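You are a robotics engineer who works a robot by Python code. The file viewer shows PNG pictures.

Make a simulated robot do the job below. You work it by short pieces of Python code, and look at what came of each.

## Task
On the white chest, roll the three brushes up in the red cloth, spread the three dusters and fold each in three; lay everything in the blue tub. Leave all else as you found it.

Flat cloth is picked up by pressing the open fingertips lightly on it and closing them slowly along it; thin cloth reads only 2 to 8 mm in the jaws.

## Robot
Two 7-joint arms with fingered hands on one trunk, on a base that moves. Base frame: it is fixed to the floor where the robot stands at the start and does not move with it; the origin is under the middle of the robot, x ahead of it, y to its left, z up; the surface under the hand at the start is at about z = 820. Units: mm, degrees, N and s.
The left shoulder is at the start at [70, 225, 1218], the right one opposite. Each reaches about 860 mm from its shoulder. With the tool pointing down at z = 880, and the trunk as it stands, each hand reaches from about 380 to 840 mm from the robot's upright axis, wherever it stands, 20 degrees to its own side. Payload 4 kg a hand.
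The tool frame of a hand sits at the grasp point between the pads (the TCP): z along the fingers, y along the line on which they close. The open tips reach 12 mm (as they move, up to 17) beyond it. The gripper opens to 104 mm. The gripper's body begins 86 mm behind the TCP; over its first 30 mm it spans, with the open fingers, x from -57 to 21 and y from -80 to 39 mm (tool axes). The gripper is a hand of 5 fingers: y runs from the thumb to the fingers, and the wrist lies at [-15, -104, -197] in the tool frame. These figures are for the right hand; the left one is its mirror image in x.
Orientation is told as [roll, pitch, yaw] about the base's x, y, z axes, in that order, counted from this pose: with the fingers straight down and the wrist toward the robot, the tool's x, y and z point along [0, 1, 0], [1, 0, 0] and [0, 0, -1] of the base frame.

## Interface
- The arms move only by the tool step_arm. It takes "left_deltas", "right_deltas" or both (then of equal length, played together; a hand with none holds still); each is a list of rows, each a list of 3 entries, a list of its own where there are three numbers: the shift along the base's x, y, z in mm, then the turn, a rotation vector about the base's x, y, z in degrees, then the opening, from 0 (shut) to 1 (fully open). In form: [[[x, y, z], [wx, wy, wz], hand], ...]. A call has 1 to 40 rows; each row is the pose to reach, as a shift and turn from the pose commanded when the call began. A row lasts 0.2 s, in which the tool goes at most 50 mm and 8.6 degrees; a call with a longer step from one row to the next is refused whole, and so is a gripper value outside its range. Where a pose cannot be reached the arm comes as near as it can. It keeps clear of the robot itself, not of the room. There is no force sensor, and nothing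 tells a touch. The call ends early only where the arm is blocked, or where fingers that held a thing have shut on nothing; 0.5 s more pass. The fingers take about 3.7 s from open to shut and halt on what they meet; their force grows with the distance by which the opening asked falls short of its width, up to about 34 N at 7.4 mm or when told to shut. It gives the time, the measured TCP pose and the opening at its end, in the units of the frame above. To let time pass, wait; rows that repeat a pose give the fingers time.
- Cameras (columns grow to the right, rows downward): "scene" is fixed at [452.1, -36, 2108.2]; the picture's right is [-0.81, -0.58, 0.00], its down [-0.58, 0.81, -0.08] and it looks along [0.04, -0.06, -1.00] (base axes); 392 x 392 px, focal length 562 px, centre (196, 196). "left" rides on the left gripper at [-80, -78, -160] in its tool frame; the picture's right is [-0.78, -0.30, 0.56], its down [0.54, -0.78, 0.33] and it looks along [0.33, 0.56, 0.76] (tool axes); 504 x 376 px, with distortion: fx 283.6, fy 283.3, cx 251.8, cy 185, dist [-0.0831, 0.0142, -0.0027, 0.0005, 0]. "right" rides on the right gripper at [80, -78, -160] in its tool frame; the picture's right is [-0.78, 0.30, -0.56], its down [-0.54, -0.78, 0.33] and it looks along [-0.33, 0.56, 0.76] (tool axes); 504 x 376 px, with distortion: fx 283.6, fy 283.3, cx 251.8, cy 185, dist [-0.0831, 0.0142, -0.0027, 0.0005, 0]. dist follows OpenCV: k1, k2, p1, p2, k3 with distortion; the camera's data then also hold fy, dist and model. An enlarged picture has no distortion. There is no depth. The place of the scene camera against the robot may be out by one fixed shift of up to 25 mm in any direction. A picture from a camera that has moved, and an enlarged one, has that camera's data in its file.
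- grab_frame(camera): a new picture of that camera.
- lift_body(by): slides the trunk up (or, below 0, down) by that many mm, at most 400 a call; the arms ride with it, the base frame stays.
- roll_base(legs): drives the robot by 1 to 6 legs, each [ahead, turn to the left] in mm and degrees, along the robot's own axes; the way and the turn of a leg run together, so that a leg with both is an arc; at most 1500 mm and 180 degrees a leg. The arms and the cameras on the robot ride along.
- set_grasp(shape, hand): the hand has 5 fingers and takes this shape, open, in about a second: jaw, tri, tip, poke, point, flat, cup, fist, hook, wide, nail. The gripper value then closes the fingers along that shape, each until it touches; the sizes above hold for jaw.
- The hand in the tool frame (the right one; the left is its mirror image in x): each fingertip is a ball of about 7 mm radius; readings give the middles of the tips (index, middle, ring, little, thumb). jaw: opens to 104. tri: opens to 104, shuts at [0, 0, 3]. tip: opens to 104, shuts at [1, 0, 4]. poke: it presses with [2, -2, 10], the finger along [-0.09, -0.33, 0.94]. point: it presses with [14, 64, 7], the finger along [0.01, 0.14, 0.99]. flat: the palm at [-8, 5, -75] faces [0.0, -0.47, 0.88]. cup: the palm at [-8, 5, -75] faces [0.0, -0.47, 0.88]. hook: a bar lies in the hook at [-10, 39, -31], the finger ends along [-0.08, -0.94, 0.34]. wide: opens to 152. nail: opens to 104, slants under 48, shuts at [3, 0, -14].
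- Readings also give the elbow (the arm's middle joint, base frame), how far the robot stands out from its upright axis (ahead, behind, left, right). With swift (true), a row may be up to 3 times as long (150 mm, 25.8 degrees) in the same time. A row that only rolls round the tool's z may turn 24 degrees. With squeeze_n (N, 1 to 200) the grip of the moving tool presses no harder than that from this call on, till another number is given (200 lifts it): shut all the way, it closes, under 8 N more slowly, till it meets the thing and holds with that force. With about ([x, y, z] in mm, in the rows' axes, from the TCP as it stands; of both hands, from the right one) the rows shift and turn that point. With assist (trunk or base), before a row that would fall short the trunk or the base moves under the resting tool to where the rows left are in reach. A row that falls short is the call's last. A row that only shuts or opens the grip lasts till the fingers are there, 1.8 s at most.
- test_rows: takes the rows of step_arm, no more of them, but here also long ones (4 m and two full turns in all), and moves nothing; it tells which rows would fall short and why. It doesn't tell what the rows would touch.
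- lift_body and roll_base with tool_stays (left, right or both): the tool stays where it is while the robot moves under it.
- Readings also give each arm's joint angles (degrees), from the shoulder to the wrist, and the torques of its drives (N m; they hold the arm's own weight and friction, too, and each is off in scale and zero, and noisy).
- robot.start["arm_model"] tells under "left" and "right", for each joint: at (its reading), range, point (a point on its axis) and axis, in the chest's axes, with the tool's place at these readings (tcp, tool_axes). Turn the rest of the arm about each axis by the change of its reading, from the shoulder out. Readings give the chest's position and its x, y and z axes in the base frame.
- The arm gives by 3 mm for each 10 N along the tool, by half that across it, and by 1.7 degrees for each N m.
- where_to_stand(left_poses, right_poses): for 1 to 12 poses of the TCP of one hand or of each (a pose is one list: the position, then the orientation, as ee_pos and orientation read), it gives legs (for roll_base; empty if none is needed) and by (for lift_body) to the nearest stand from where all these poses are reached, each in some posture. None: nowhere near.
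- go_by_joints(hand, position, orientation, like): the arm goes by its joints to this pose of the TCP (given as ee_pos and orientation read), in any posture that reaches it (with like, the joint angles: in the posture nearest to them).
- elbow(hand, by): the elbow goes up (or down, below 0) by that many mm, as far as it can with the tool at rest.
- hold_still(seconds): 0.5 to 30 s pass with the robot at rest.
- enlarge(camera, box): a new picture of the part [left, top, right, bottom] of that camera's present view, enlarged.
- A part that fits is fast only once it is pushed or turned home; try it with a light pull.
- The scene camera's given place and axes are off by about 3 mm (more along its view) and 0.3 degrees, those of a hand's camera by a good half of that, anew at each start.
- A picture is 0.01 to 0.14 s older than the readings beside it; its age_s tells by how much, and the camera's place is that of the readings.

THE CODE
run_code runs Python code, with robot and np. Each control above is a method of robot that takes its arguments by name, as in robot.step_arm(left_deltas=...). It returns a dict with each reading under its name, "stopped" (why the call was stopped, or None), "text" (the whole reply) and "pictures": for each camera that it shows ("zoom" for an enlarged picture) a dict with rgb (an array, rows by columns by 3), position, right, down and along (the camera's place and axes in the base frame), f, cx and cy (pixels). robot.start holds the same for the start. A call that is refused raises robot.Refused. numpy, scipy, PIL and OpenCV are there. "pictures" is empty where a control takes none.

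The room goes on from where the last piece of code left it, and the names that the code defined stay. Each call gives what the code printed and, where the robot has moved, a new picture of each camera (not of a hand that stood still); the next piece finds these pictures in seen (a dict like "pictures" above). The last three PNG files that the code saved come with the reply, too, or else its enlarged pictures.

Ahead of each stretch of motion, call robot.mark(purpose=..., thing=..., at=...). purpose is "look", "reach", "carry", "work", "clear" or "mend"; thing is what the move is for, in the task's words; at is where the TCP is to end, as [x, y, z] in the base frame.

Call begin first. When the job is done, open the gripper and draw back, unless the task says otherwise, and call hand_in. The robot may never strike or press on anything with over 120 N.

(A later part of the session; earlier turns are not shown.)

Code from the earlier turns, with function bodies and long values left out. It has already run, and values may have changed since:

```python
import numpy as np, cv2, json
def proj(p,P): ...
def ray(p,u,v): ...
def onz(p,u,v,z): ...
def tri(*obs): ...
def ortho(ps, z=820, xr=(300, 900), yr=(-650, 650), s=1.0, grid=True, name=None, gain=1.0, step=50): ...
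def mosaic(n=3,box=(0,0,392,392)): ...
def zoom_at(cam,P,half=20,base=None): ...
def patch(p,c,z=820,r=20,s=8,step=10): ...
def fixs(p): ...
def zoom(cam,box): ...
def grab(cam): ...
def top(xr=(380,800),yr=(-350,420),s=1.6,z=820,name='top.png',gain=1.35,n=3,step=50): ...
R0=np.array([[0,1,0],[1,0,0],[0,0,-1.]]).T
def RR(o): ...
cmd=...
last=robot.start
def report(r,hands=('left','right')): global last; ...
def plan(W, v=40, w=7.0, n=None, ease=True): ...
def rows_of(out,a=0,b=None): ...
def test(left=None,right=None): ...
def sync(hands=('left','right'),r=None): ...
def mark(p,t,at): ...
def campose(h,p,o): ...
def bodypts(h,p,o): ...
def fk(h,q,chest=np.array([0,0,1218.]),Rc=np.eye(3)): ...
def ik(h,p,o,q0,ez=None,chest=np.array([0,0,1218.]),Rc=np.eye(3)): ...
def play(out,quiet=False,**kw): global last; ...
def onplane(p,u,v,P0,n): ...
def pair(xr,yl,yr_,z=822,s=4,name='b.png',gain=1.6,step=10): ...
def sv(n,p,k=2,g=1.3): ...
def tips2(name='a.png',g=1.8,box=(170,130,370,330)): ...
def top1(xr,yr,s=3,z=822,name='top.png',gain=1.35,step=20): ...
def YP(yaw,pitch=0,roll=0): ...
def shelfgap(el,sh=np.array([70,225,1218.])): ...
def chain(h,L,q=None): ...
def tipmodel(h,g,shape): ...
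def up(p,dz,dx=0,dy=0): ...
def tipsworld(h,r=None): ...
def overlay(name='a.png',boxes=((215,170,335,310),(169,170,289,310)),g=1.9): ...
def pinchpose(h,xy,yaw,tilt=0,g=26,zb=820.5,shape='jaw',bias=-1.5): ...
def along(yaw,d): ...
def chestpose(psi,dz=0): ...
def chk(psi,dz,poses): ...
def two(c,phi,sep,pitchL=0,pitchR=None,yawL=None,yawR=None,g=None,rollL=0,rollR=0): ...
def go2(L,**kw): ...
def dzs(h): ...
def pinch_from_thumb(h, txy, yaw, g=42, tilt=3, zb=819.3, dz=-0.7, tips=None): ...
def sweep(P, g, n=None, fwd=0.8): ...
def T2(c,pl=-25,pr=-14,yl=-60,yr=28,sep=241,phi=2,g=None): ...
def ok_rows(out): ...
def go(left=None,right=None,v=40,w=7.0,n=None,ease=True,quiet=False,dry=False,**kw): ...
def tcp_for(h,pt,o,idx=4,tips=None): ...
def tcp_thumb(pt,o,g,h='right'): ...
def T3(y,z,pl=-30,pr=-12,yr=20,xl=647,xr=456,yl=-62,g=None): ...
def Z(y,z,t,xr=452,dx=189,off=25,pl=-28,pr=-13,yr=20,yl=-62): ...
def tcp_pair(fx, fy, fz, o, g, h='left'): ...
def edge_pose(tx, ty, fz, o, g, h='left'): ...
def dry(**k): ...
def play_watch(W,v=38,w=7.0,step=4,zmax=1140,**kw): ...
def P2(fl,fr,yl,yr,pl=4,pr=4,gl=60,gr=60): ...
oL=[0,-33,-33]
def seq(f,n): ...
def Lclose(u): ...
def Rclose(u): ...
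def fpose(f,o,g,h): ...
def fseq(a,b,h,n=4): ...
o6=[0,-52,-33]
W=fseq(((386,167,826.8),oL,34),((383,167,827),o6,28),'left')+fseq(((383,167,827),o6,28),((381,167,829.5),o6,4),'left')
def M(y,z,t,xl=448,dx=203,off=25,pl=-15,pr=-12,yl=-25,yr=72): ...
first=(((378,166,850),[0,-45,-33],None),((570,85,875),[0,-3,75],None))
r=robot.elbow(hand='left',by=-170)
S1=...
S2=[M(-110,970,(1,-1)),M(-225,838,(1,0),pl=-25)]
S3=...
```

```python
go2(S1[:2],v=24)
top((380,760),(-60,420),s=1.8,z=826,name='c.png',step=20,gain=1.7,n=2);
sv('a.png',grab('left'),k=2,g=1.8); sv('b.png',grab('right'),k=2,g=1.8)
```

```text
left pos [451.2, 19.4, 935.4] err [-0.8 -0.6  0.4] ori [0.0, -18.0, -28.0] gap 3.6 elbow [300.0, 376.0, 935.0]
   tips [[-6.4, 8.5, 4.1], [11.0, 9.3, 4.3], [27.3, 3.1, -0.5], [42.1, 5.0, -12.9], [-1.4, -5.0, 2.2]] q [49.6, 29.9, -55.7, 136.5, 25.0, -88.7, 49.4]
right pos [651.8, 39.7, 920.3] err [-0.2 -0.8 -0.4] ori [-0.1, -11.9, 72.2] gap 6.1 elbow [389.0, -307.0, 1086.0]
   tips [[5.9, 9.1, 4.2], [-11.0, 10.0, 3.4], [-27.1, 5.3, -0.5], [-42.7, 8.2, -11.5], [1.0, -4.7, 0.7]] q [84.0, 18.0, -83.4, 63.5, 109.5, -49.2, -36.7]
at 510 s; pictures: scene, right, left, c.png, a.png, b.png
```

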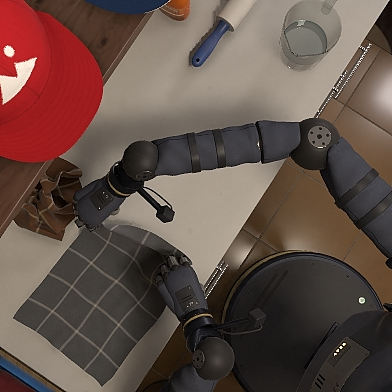

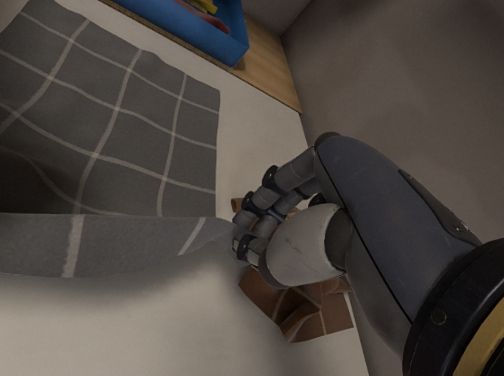

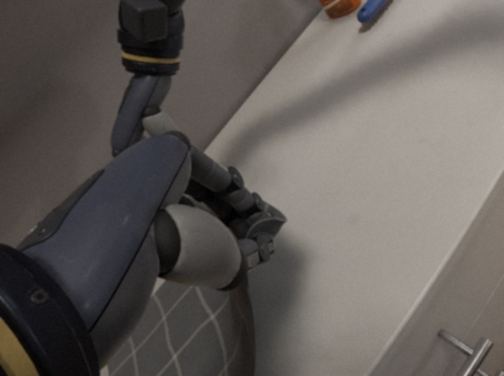

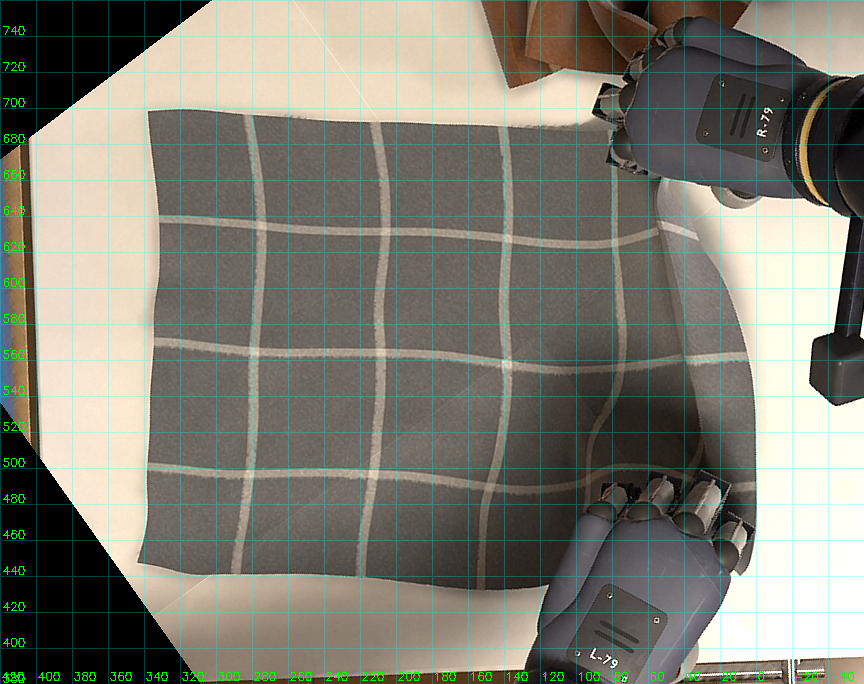

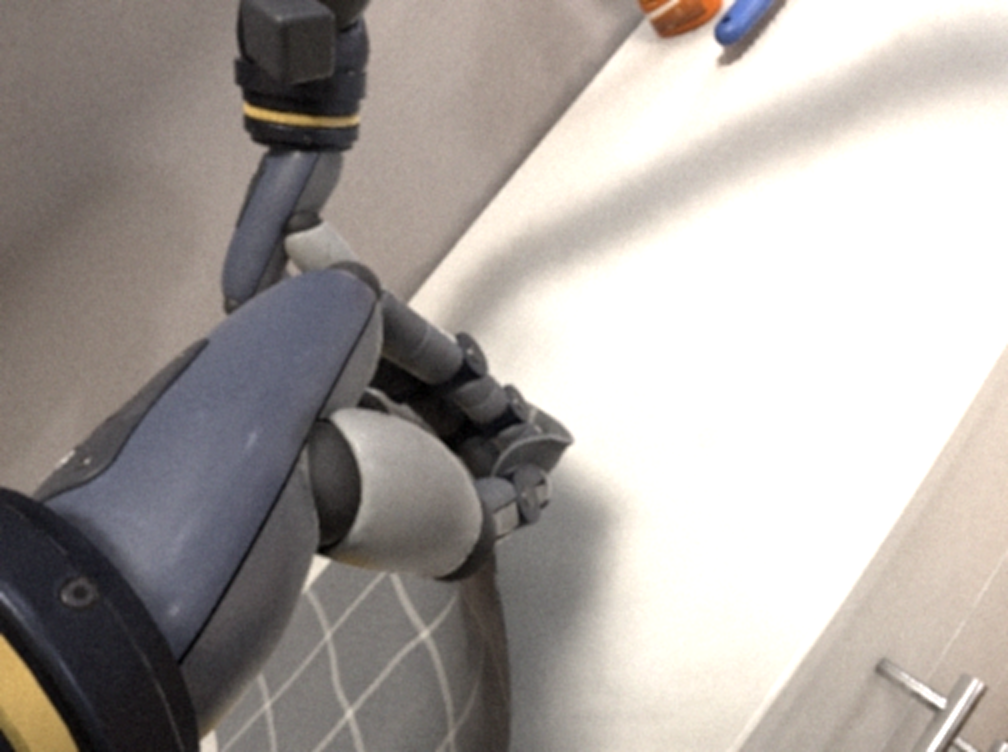

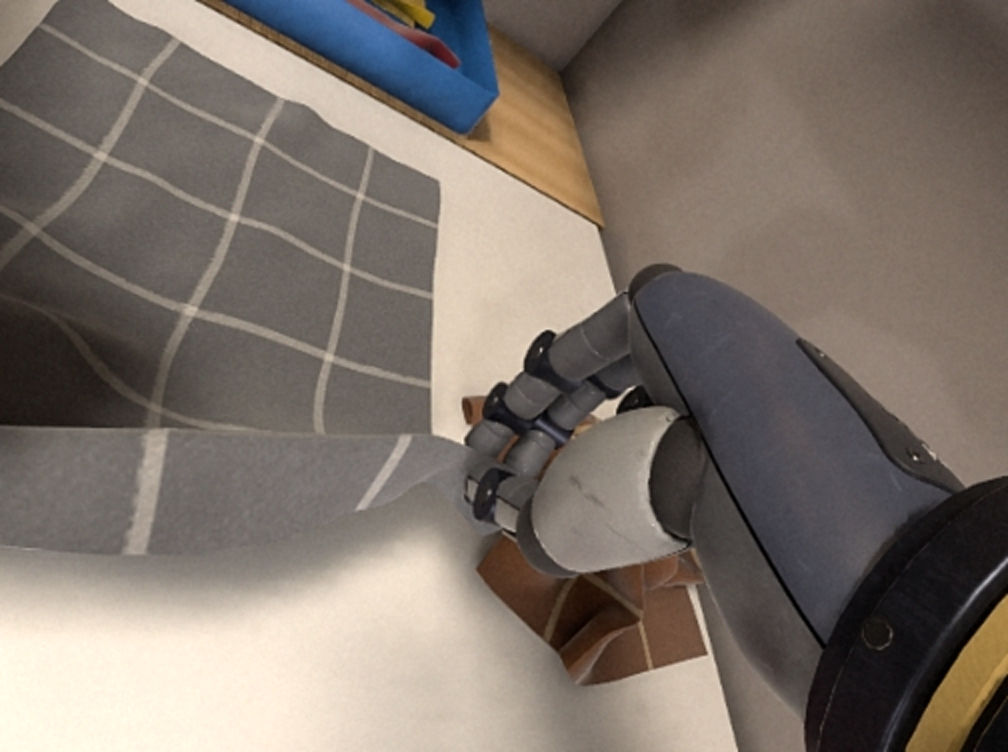

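```python
mark('work','spread the grey duster',(448,-195,836))
go2([M(-100,890,(1,-.5),xl=449,dx=201),M(-195,836,(1,0),xl=448,dx=201,pl=-28,yl=-22,pr=-6)],v=26)
top((380,760),(-260,220),s=1.8,z=823,name='c.png',step=20,gain=1.7,n=2);
sv('a.png',grab('left'),k=2,g=1.8); sv('b.png',grab('right'),k=2,g=1.8)
```

```text
left pos [447.5, -195.9, 836.2] err [-0.5 -0.9  0.2] ori [0.0, -28.2, -22.3] gap 3.6 elbow [311.0, 190.0, 895.0]
   tips [[-6.4, 8.5, 4.1], [11.0, 9.3, 4.3], [27.3, 3.1, -0.5], [42.1, 5.0, -12.9], [0.0, -4.8, 2.0]] q [47.1, -2.7, -84.8, 103.5, -13.7, -84.1, 70.7]
right pos [649.2, -170.6, 835.8] err [ 0.2 -0.6 -0.2] ori [-0.1, -6.1, 72.1] gap 6.1 elbow [338.0, -408.0, 1051.0]
   tips [[5.9, 9.1, 4.2], [-11.0, 10.0, 3.4], [-27.1, 5.3, -0.5], [-42.7, 8.2, -11.5], [1.0, -4.7, 0.7]] q [75.4, 37.4, -80.8, 63.1, 115.5, -57.9, -58.8]
at 514 s; pictures: scene, right, left, c.png, a.png, b.png
```

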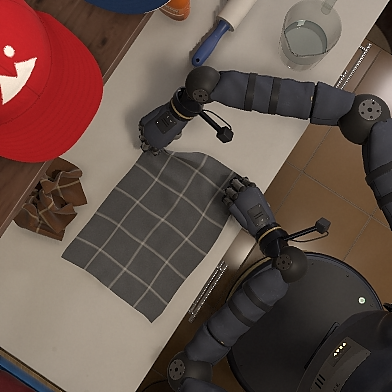

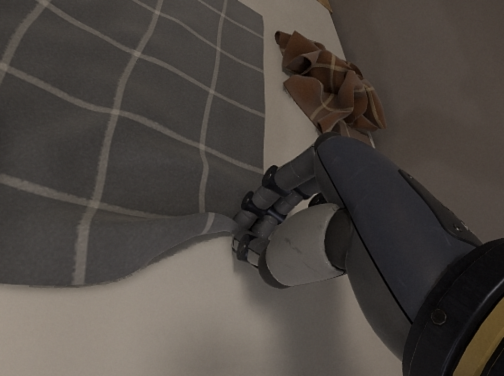

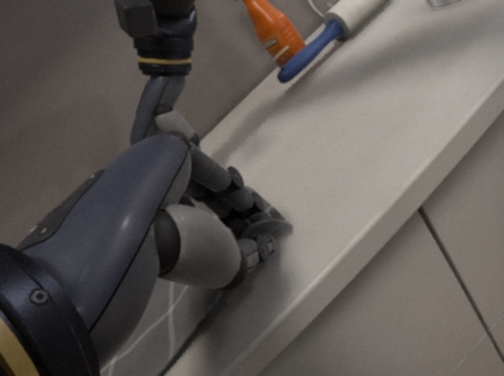

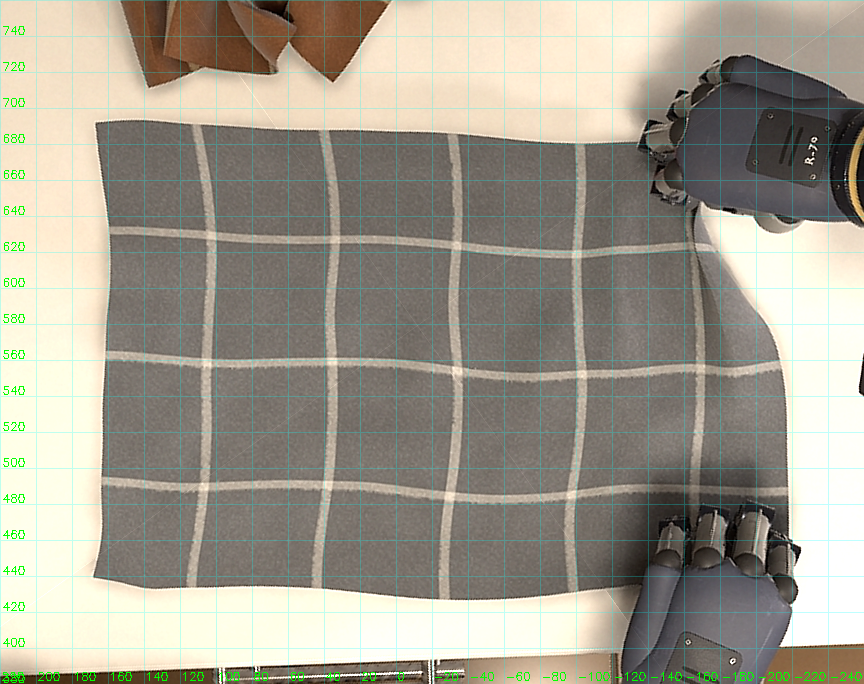

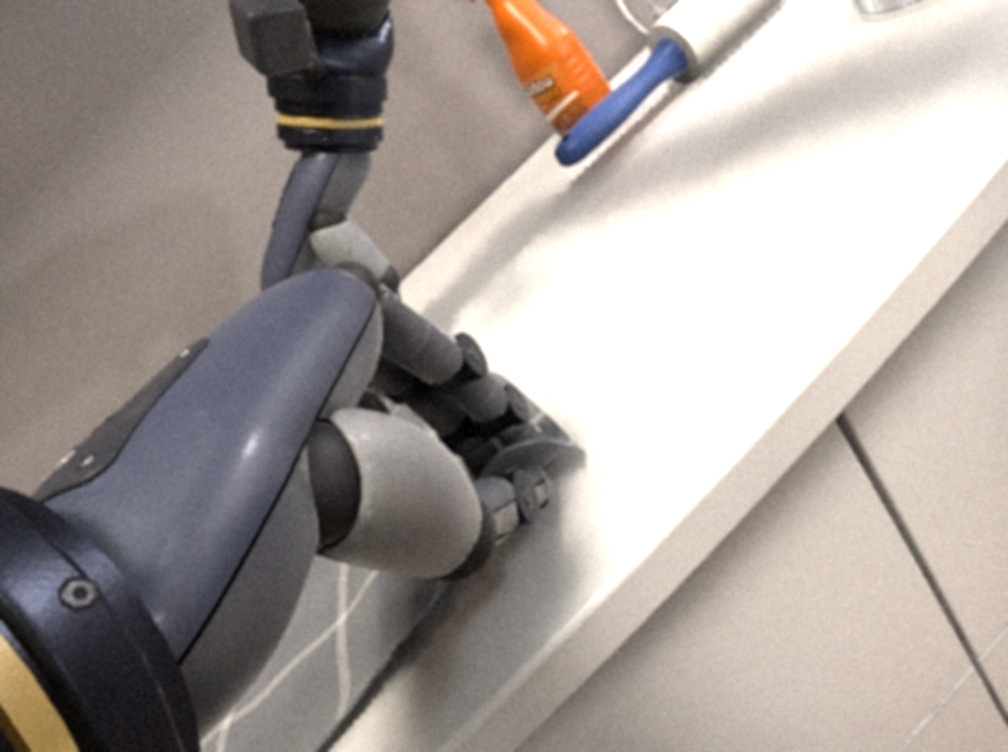

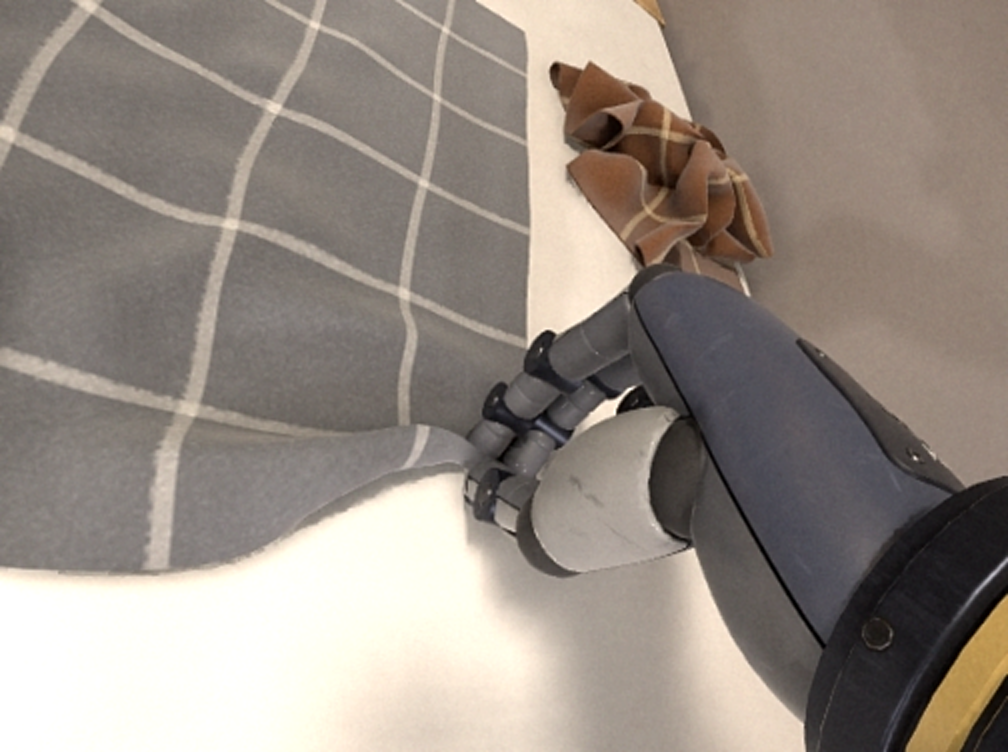

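```python
k=dict(xl=451,dx=203,pr=-8)
mark('work','fold the grey duster in three',(451,180,930))
go2([M(-108,935,(1,-1),**k),M(24,1041,(0,-1),**k),M(97,1011,(-.3,-1),**k),M(147,965,(-.4,-1),**k),M(182,926,(-.5,-1),yl=-30,**k)],v=22)
top((400,740),(-20,260),s=2.5,z=826,name='c.png',step=20,gain=1.7,n=2);
sv('a.png',grab('left'),k=2,g=1.8); sv('b.png',grab('right'),k=2,g=1.8)
```

```text
left pos [450.8, 182.2, 925.8] err [-0.2  0.2 -0.2] ori [0.2, -15.1, -29.8] gap 3.6 elbow [164.0, 524.0, 1011.0]
   tips [[-6.4, 8.5, 4.1], [11.0, 9.3, 4.3], [27.3, 3.1, -0.5], [42.1, 5.0, -12.9], [-1.1, -5.4, 2.3]] q [35.4, 66.6, -35.9, 139.1, 50.5, -61.0, 35.0]
right pos [654.2, 169.9, 903.3] err [ 0.2 -0.9 -0.3] ori [-0.2, -7.9, 72.2] gap 6.1 elbow [394.0, -164.0, 1089.0]
   tips [[5.9, 9.1, 4.2], [-11.0, 10.0, 3.4], [-27.1, 5.3, -0.5], [-42.7, 8.2, -11.5], [1.0, -4.7, 0.7]] q [84.8, -7.0, -84.5, 38.0, 106.5, -50.8, -36.2]
at 524 s; pictures: scene, right, left, c.png, a.png, b.png
```

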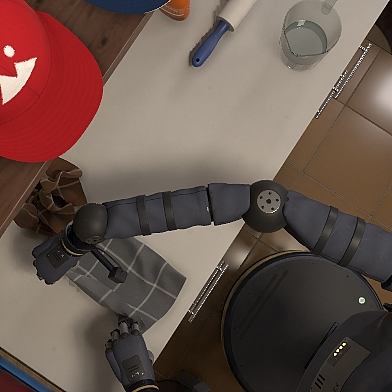

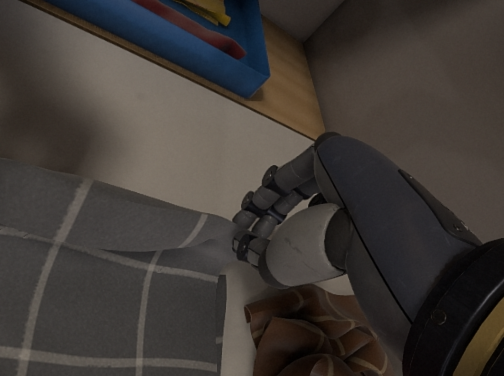

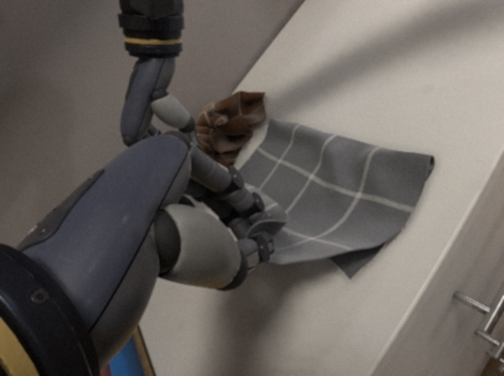

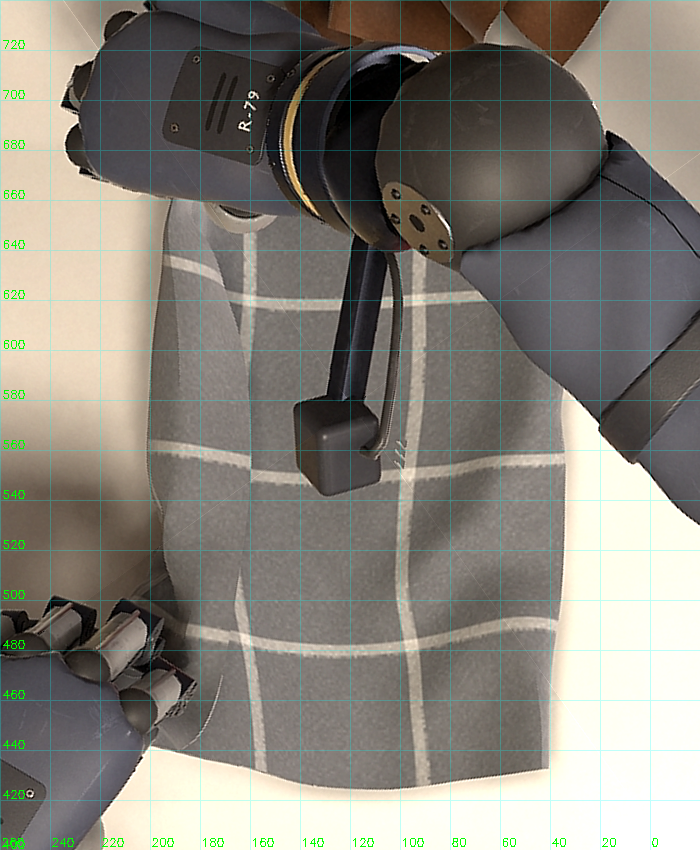

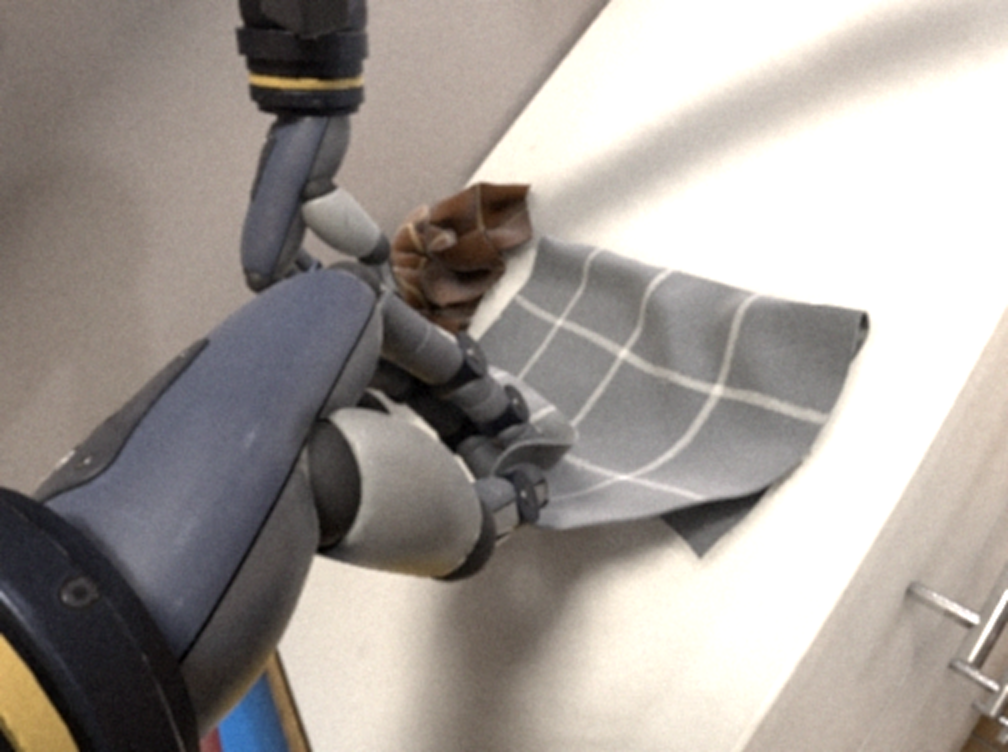

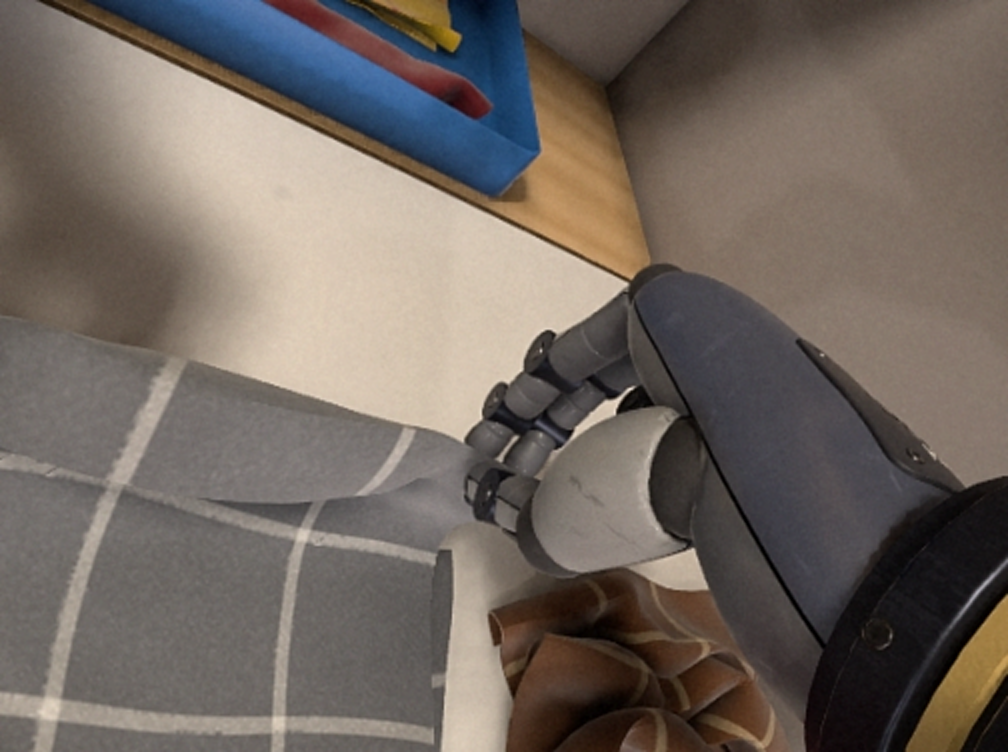

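```python
mark('work','fold the grey duster in three',(450,70,848))
k=dict(xl=450,dx=204)
go2([M(162,922,(0,-1),yl=-30,pr=-4,**k),M(112,900,(.6,-1),yl=-28,pr=4,**k),M(70,850,(1,0),yl=-24,pl=-22,pr=12,**k)],v=17)
top((400,740),(-20,260),s=2.5,z=828,name='c.png',step=20,gain=1.7,n=2);
sv('a.png',grab('left'),k=2,g=1.8); sv('b.png',grab('right'),k=2,g=1.8)
```

```text
left pos [449.2, 69.0, 849.4] err [-0.8 -1.  -0.6] ori [0.1, -22.0, -24.3] gap 3.2 elbow [199.0, 427.0, 890.0]
   tips [[-6.4, 8.5, 4.1], [10.4, 8.1, 4.0], [27.3, 3.1, -0.5], [42.1, 5.0, -12.9], [-1.1, -5.4, 2.3]] q [27.2, 40.4, -52.8, 137.3, 7.1, -70.6, 47.6]
right pos [653.6, 95.0, 849.8] err [-0.4  0.  -0.2] ori [0.1, 12.2, 72.1] gap 6.1 elbow [386.0, -130.0, 1088.0]
   tips [[5.9, 9.1, 4.2], [-11.0, 10.0, 3.4], [-27.1, 5.3, -0.5], [-42.7, 8.2, -11.5], [1.0, -4.7, 0.7]] q [84.7, -12.9, -89.2, 22.2, 102.2, -66.5, -40.5]
at 528 s; pictures: scene, right, left, c.png, a.png, b.png
```

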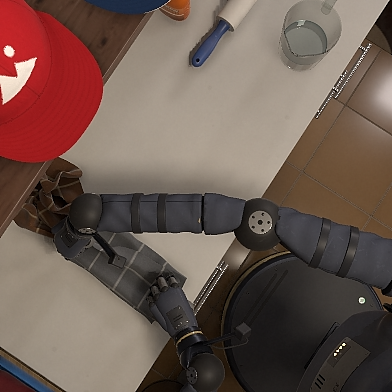

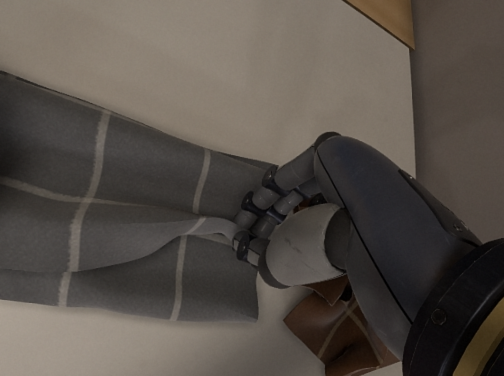

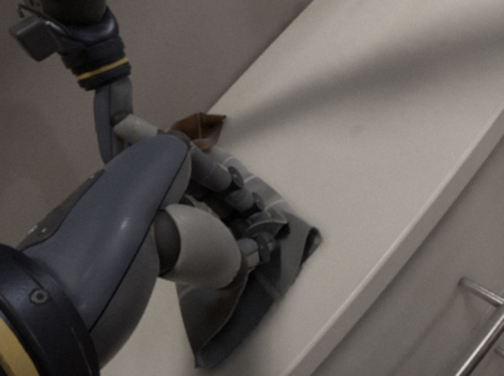

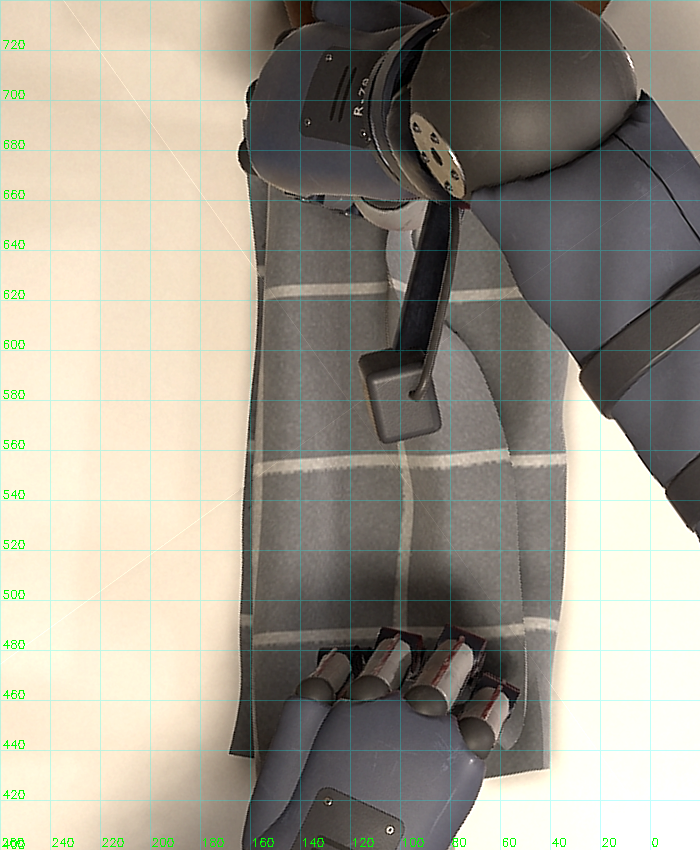

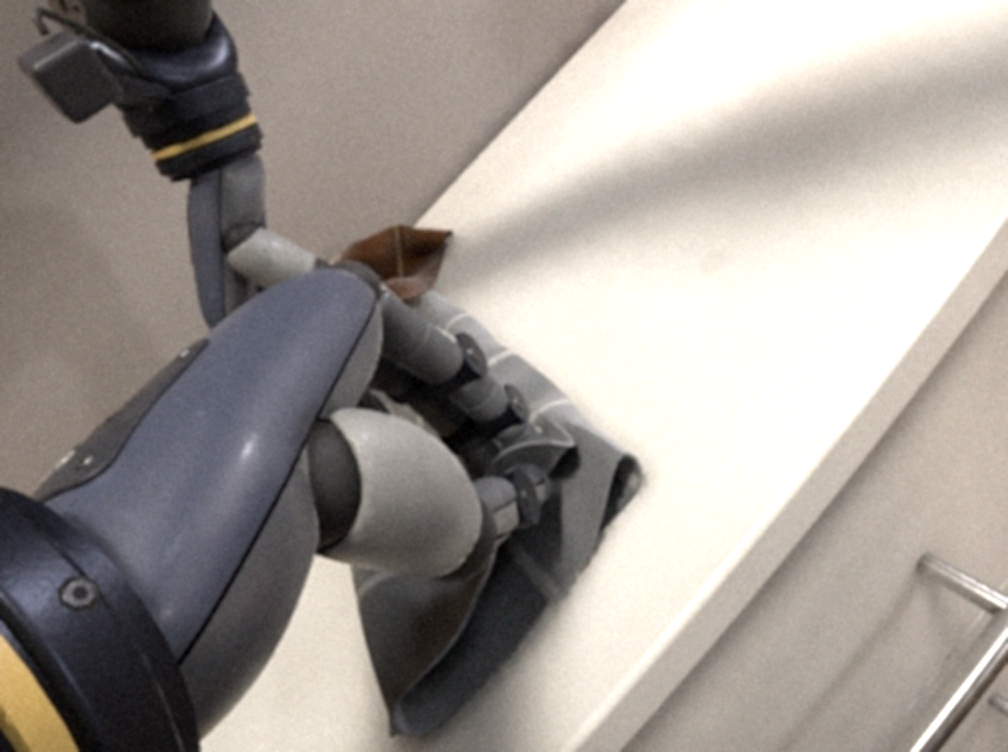

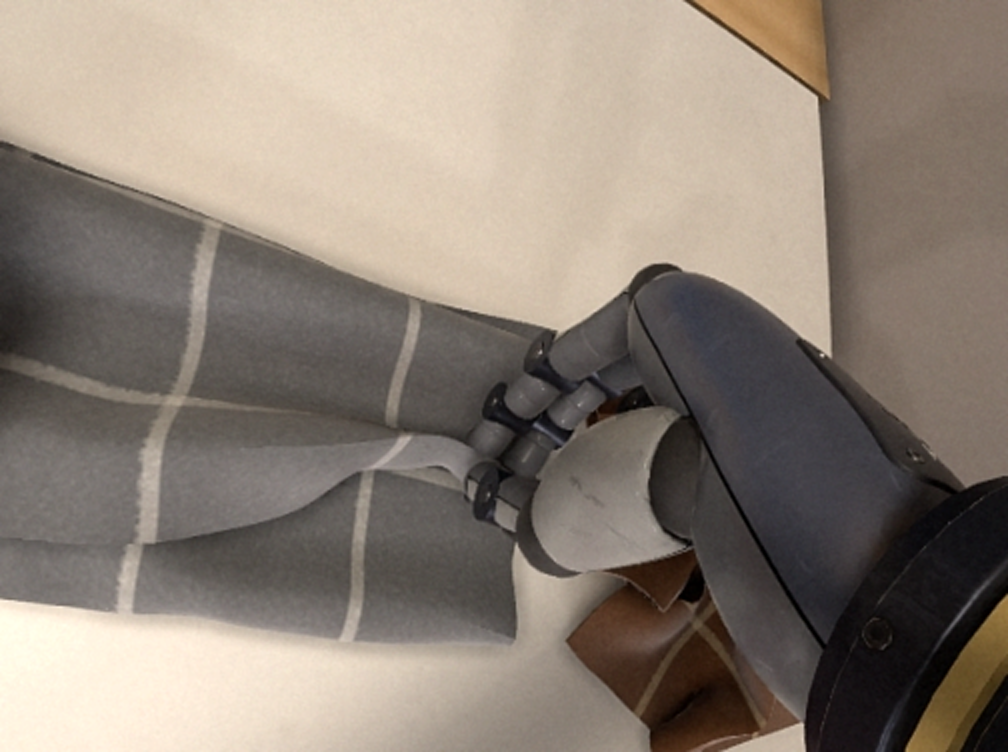

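```python
mark('clear','grey duster',(640,20,920))
og=[0,-35,-8]
pg=edge_pose(371,108,866,og,96)
go(left=[((448,66,844),[0,-28,-24],None),((445,66,844),None,22),((434,66,856),None,36),((425,85,872),[0,-32,-14],70),(pg,og,96)],
   right=[((654,96,843),None,None),((654,94,843),None,22),((654,88,858),[0,8,72],34),((640,50,900),[0,0,68],40),((600,-60,930),[0,-18,66],44)],v=[6,8,10,18,24])
top((380,740),(-20,220),s=2.5,z=828,name='c.png',step=20,gain=1.7,n=2);
sv('a.png',grab('left'),k=2,g=1.8); sv('b.png',grab('right'),k=2,g=1.8); print(tipsworld('left').round())
```

```text
of 19 rows: left hand would fall short: row 12, 13, 14, 15, 16 (row 12: joint 4 at its end (1 is at the shoulder); short by 4.0 mm and 1.0 degrees; another posture of the arm reaches the last pose; with assist the robot looks for a place from which the rows are in reach)
left fingertips at the last pose, as now bent (base frame): [[423.0, 95.0, 839.0], [424.0, 111.0, 839.0], [420.0, 129.0, 839.0], [417.0, 144.0, 850.0], [411.0, 101.0, 833.0]]
right fingertips at the last pose, as now bent (base frame): [[598.0, -49.0, 929.0], [614.0, -55.0, 930.0], [626.0, -67.0, 931.0], [641.0, -74.0, 944.0], [597.0, -64.0, 927.0]]
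Traceback (most recent call last):
  File "code165", line 4, in <module>
    go(left=[((448,66,844),[0,-28,-24],None),((445,66,844),None,22),((434,66,856),None,36),((425,85,872),[0,-32,-14],70),(pg,og,96)],
    ~~^^^^^^^^^^^^^^^^^^^^^^^^^^^^^^^^^^^^^^^^^^^^^^^^^^^^^^^^^^^^^^^^^^^^^^^^^^^^^^^^^^^^^^^^^^^^^^^^^^^^^^^^^^^^^^^^^^^^^^^^^^^^^^^
  File "code96", line 11, in go
    if not good: raise RuntimeError('not in reach; nothing moved')
                 ^^^^^^^^^^^^^^^^^^^^^^^^^^^^^^^^^^^^^^^^^^^^^^^^^
RuntimeError: not in reach; nothing moved
at 528 s; pictures: scene
```

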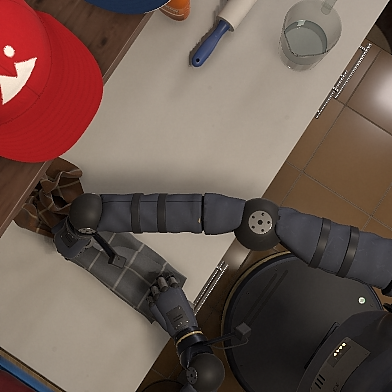

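```python
og=[0,-40,-12]
pg=edge_pose(371,116,858,og,100); print(pg)
go(left=[((448,66,844),[0,-32,-24],None),((445,66,844),None,22),((434,66,852),[0,-38,-24],36),((424,82,850),[0,-42,-18],70),(pg,og,100)],
   right=[((654,96,843),None,None),((654,94,843),None,22),((654,88,858),[0,8,72],34),((640,50,900),[0,0,68],40),((600,-60,930),[0,-18,66],44)],v=[6,8,10,18,24],dry=True)
for p,o,g in [((434,66,852),[0,-38,-24],36),((424,82,850),[0,-42,-18],70),((412,98,840),[0,-42,-14],90),(pg,og,100)]:
    print((np.array(p)+RR(o).as_matrix()@R0@np.array([0,-g/2-7.5,2.8])).round())
```

```text
[412.17467456 107.24805275 824.15584329]
ok
[417.  73. 834.]
[396.  91. 819.]
[376. 107. 803.]
[371. 116. 785.]
at 528 s; pictures: scene
```

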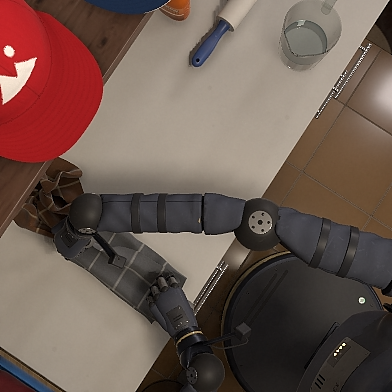

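```python
def tpose(t,o,g): return (np.array(t,float)-RR(o).as_matrix()@R0@np.array([0,-g/2-7.5,2.8]),o,g)
W=dict(left=[((448,66,844),[0,-32,-24],None),((445,66,845),None,20),tpose((414,76,836),[0,-40,-24],32),tpose((370,100,833),[0,-50,-20],46),tpose((368,110,810),[0,-45,-15],74),(pg,og,100)],
   right=[((654,96,843),None,None),((654,94,843),None,22),((654,88,858),[0,8,72],34),((645,60,890),[0,0,68],40),((625,0,915),[0,-10,67],42),((600,-60,930),[0,-18,66],44)])
go(**W,v=[6,8,10,18,18,18])
top((380,740),(-20,220),s=2.5,z=828,name='c.png',step=20,gain=1.7,n=2);
sv('a.png',grab('left'),k=2,g=1.8); sv('b.png',grab('right'),k=2,g=1.8); print(tipsworld('left').round())
```

```text
left pos [411.9, 106.9, 823.8] err [-0.3 -0.3 -0.4] ori [-0.2, -40.2, -11.9] gap 100.4 elbow [62.0, 432.0, 859.0]
   tips [[-6.2, 53.0, 4.4], [10.7, 56.9, 4.1], [27.0, 57.9, 0.8], [42.2, 51.9, -16.8], [-0.4, -57.7, 1.9]] q [-4.4, 41.4, -48.1, 139.3, -41.8, -55.7, 65.3]
right pos [600.0, -60.1, 929.9] err [ 0.  -0.1 -0.1] ori [-0.3, -18.0, 66.0] gap 42.5 elbow [327.0, -431.0, 1083.0]
   tips [[5.6, 28.6, 3.5], [-10.5, 29.6, 4.1], [-28.0, 28.5, 0.1], [-42.7, 30.7, -12.4], [-0.3, -30.4, 3.6]] q [82.0, 42.2, -83.9, 90.8, 106.7, -39.3, -28.3]
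[[453.  92. 855.]
 [459. 108. 857.]
 [461. 124. 860.]
 [449. 142. 870.]
 [370. 115. 785.]]
at 533 s; pictures: scene, right, left, c.png, a.png, b.png
```

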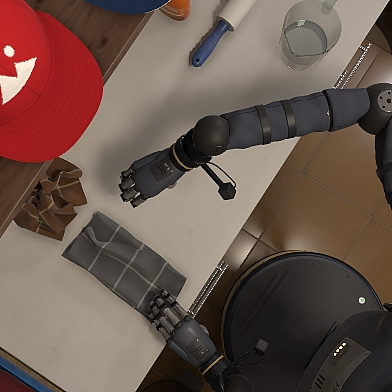

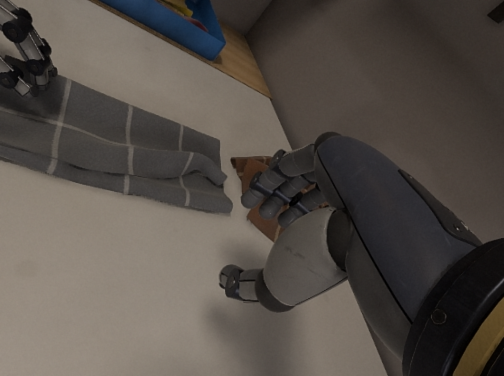

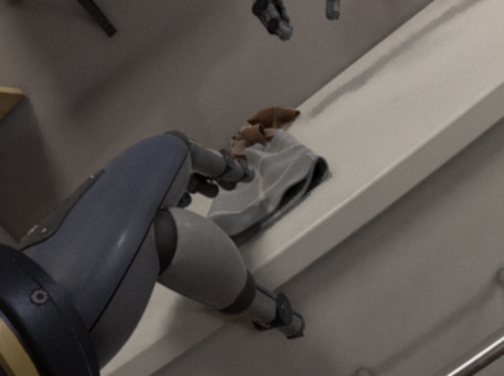

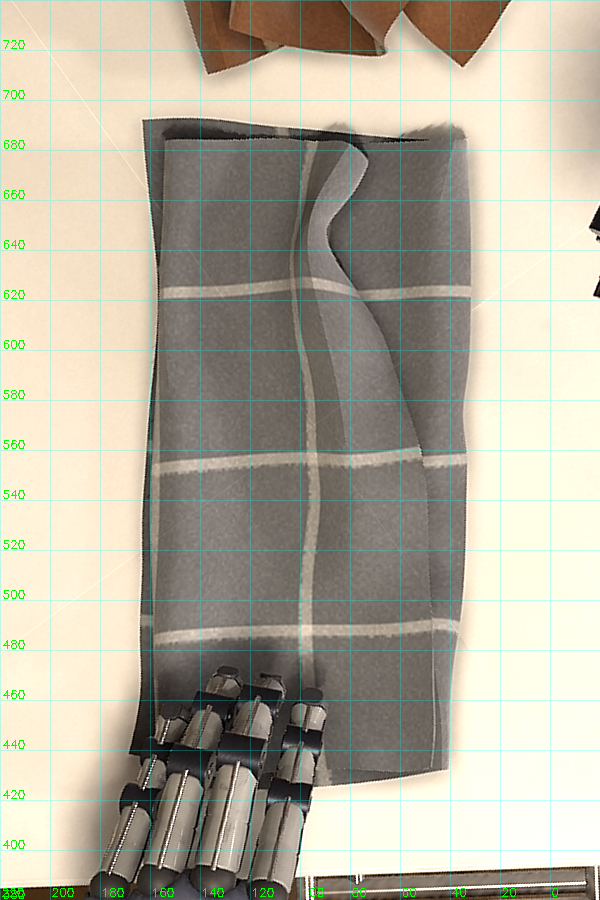

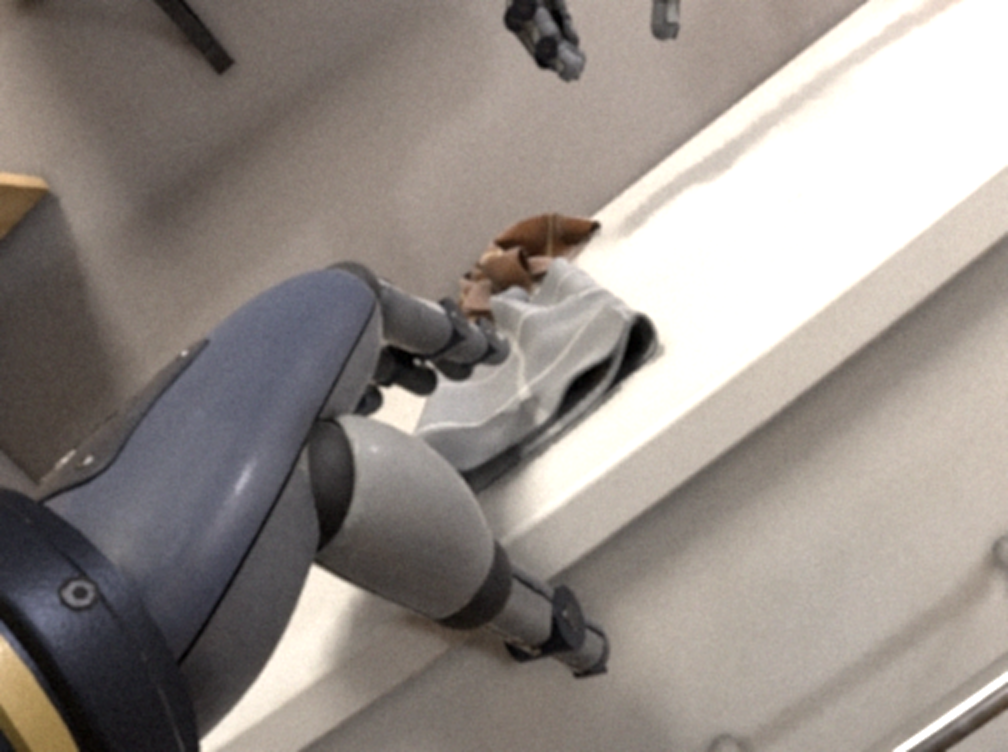

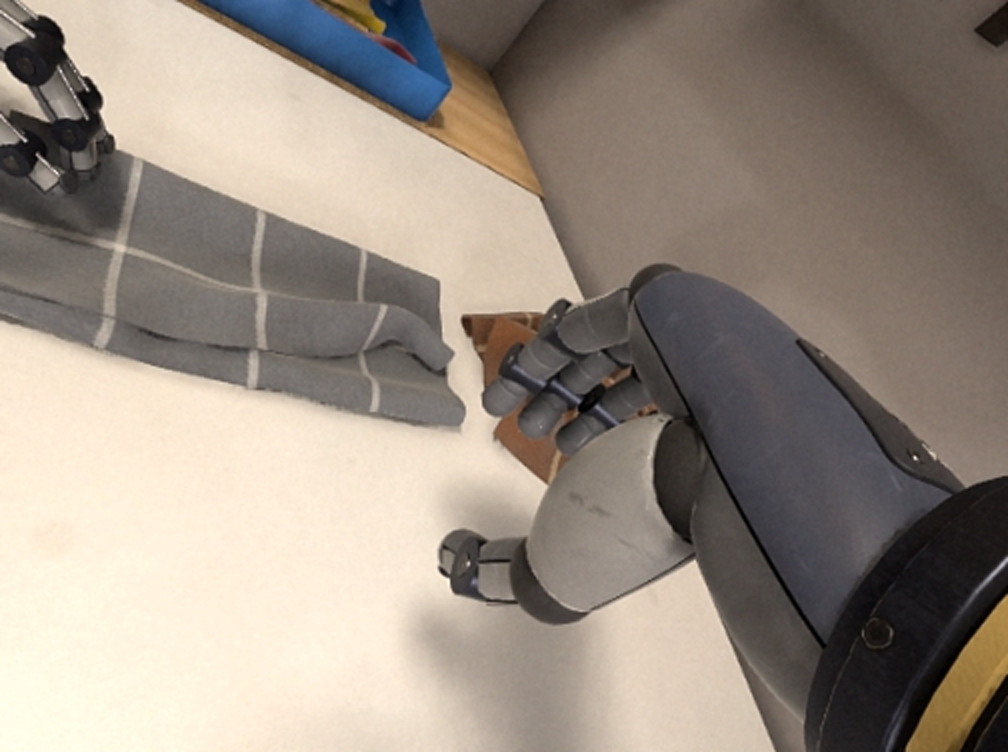

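```python
def ep(tx,ty,fz,o,g): return (edge_pose(tx,ty,fz,o,g),o,g)
mark('reach','folded grey duster',edge_pose(368,103,833,[0,-45,-12],3))
go(left=[(edge_pose(371,116,830.6,og,100),og,None)],v=12,quiet=True)
print(np.array(last['left_ee_pos'])-cmd['left']['p'],tipsworld('left').round(1))
W=[ep(370,116-11*u,829.8,[0,-40+4*u,-12],100-70*u) for u in np.linspace(0.2,1,5)]
go(left=W,n=17,ease=False,squeeze_n=26,quiet=True)
print(tipsworld('left').round(1))
sv('a.png',zoom('left',(180,150,380,350)),k=2,g=1.8)
top1((350,700),(0,200),s=2.5,z=828,name='c.png',step=20,gain=1.7);
```

```text
[-0.77467456 -0.44805275 -0.15584329] [[454.2  91.8 829.8]
 [458.8 107.6 830.1]
 [460.8 123.8 833.3]
 [448.4 142.  842.9]
 [369.8 115.4 758.6]]
[[402.5  90.6 828.8]
 [406.4 107.2 831.1]
 [405.5 124.1 831.4]
 [403.5 139.1 842. ]
 [375.2 101.7 812.6]]
at 539 s; pictures: scene, left, a.png, c.png
```

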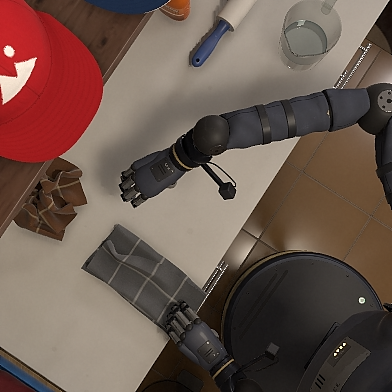

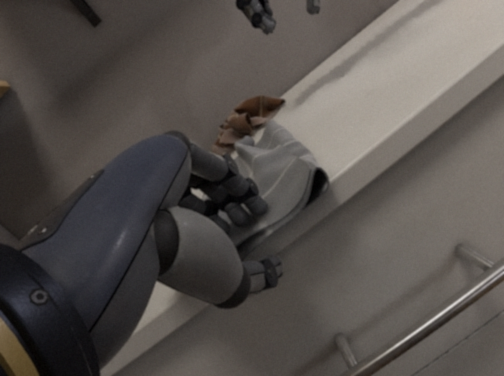

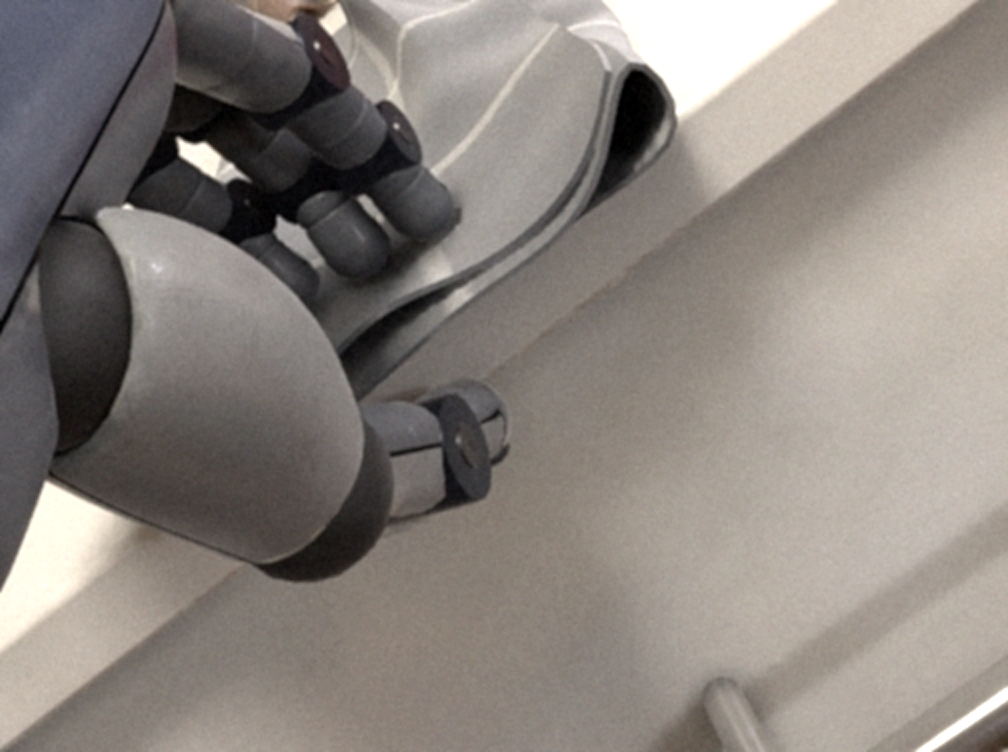

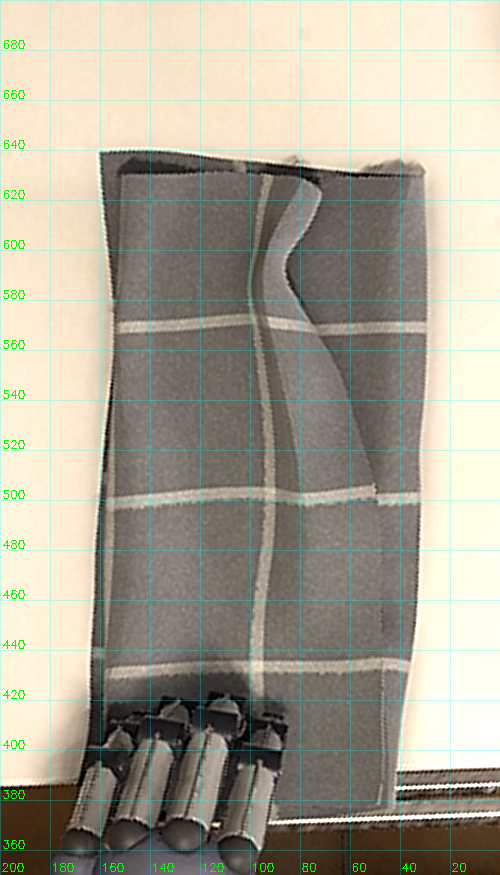

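```python
o5=[0,-45,-12]
go(left=[ep(364,105,829.8,[0,-37,-12],22),ep(367,104,830.5,o5,8),(edge_pose(368,104,833,o5,3),o5,0)],n=10,ease=False,squeeze_n=16)
sv('a.png',zoom('left',(180,150,380,350)),k=2,g=1.8)
Wc=[((400,103,850),[0,-48,-12],None),((520,105,960),[0,-55,-14],None),((590,130,1080),[0,-66,-12],None),((575,250,1116),[0,-70,-5],None)]
print(dry(left=Wc,v=28)); print([ (r[1],r[3]) for r in chk(0,-100,{'left':[(p,o) for p,o,g in Wc]})])
```

```text
left pos [371.3, 102.2, 829.1] err [-0.8 -0.9 -0.4] ori [0.1, -45.0, -12.1] gap 9.9 elbow [22.0, 435.0, 866.0]
   tips [[-5.8, 13.2, 4.0], [11.6, 12.0, 3.4], [26.9, 8.5, 0.4], [42.4, 9.0, -12.8], [-2.4, -3.0, 0.4]] q [-13.3, 42.2, -50.8, 141.4, -59.3, -53.8, 72.5]
(18, 'every row is in reach')
[([-9, 42, -49, 141, -56, -53, 72], [44, 433, 862]), ([20, 41, -44, 136, -27, -54, 63], [172, 430, 880]), ([36, 40, -38, 129, -18, -50, 61], [237, 427, 916]), ([26, 56, -21, 133, -16, -45, 70], [169, 495, 955])]
at 541 s; pictures: scene, left, a.png
```

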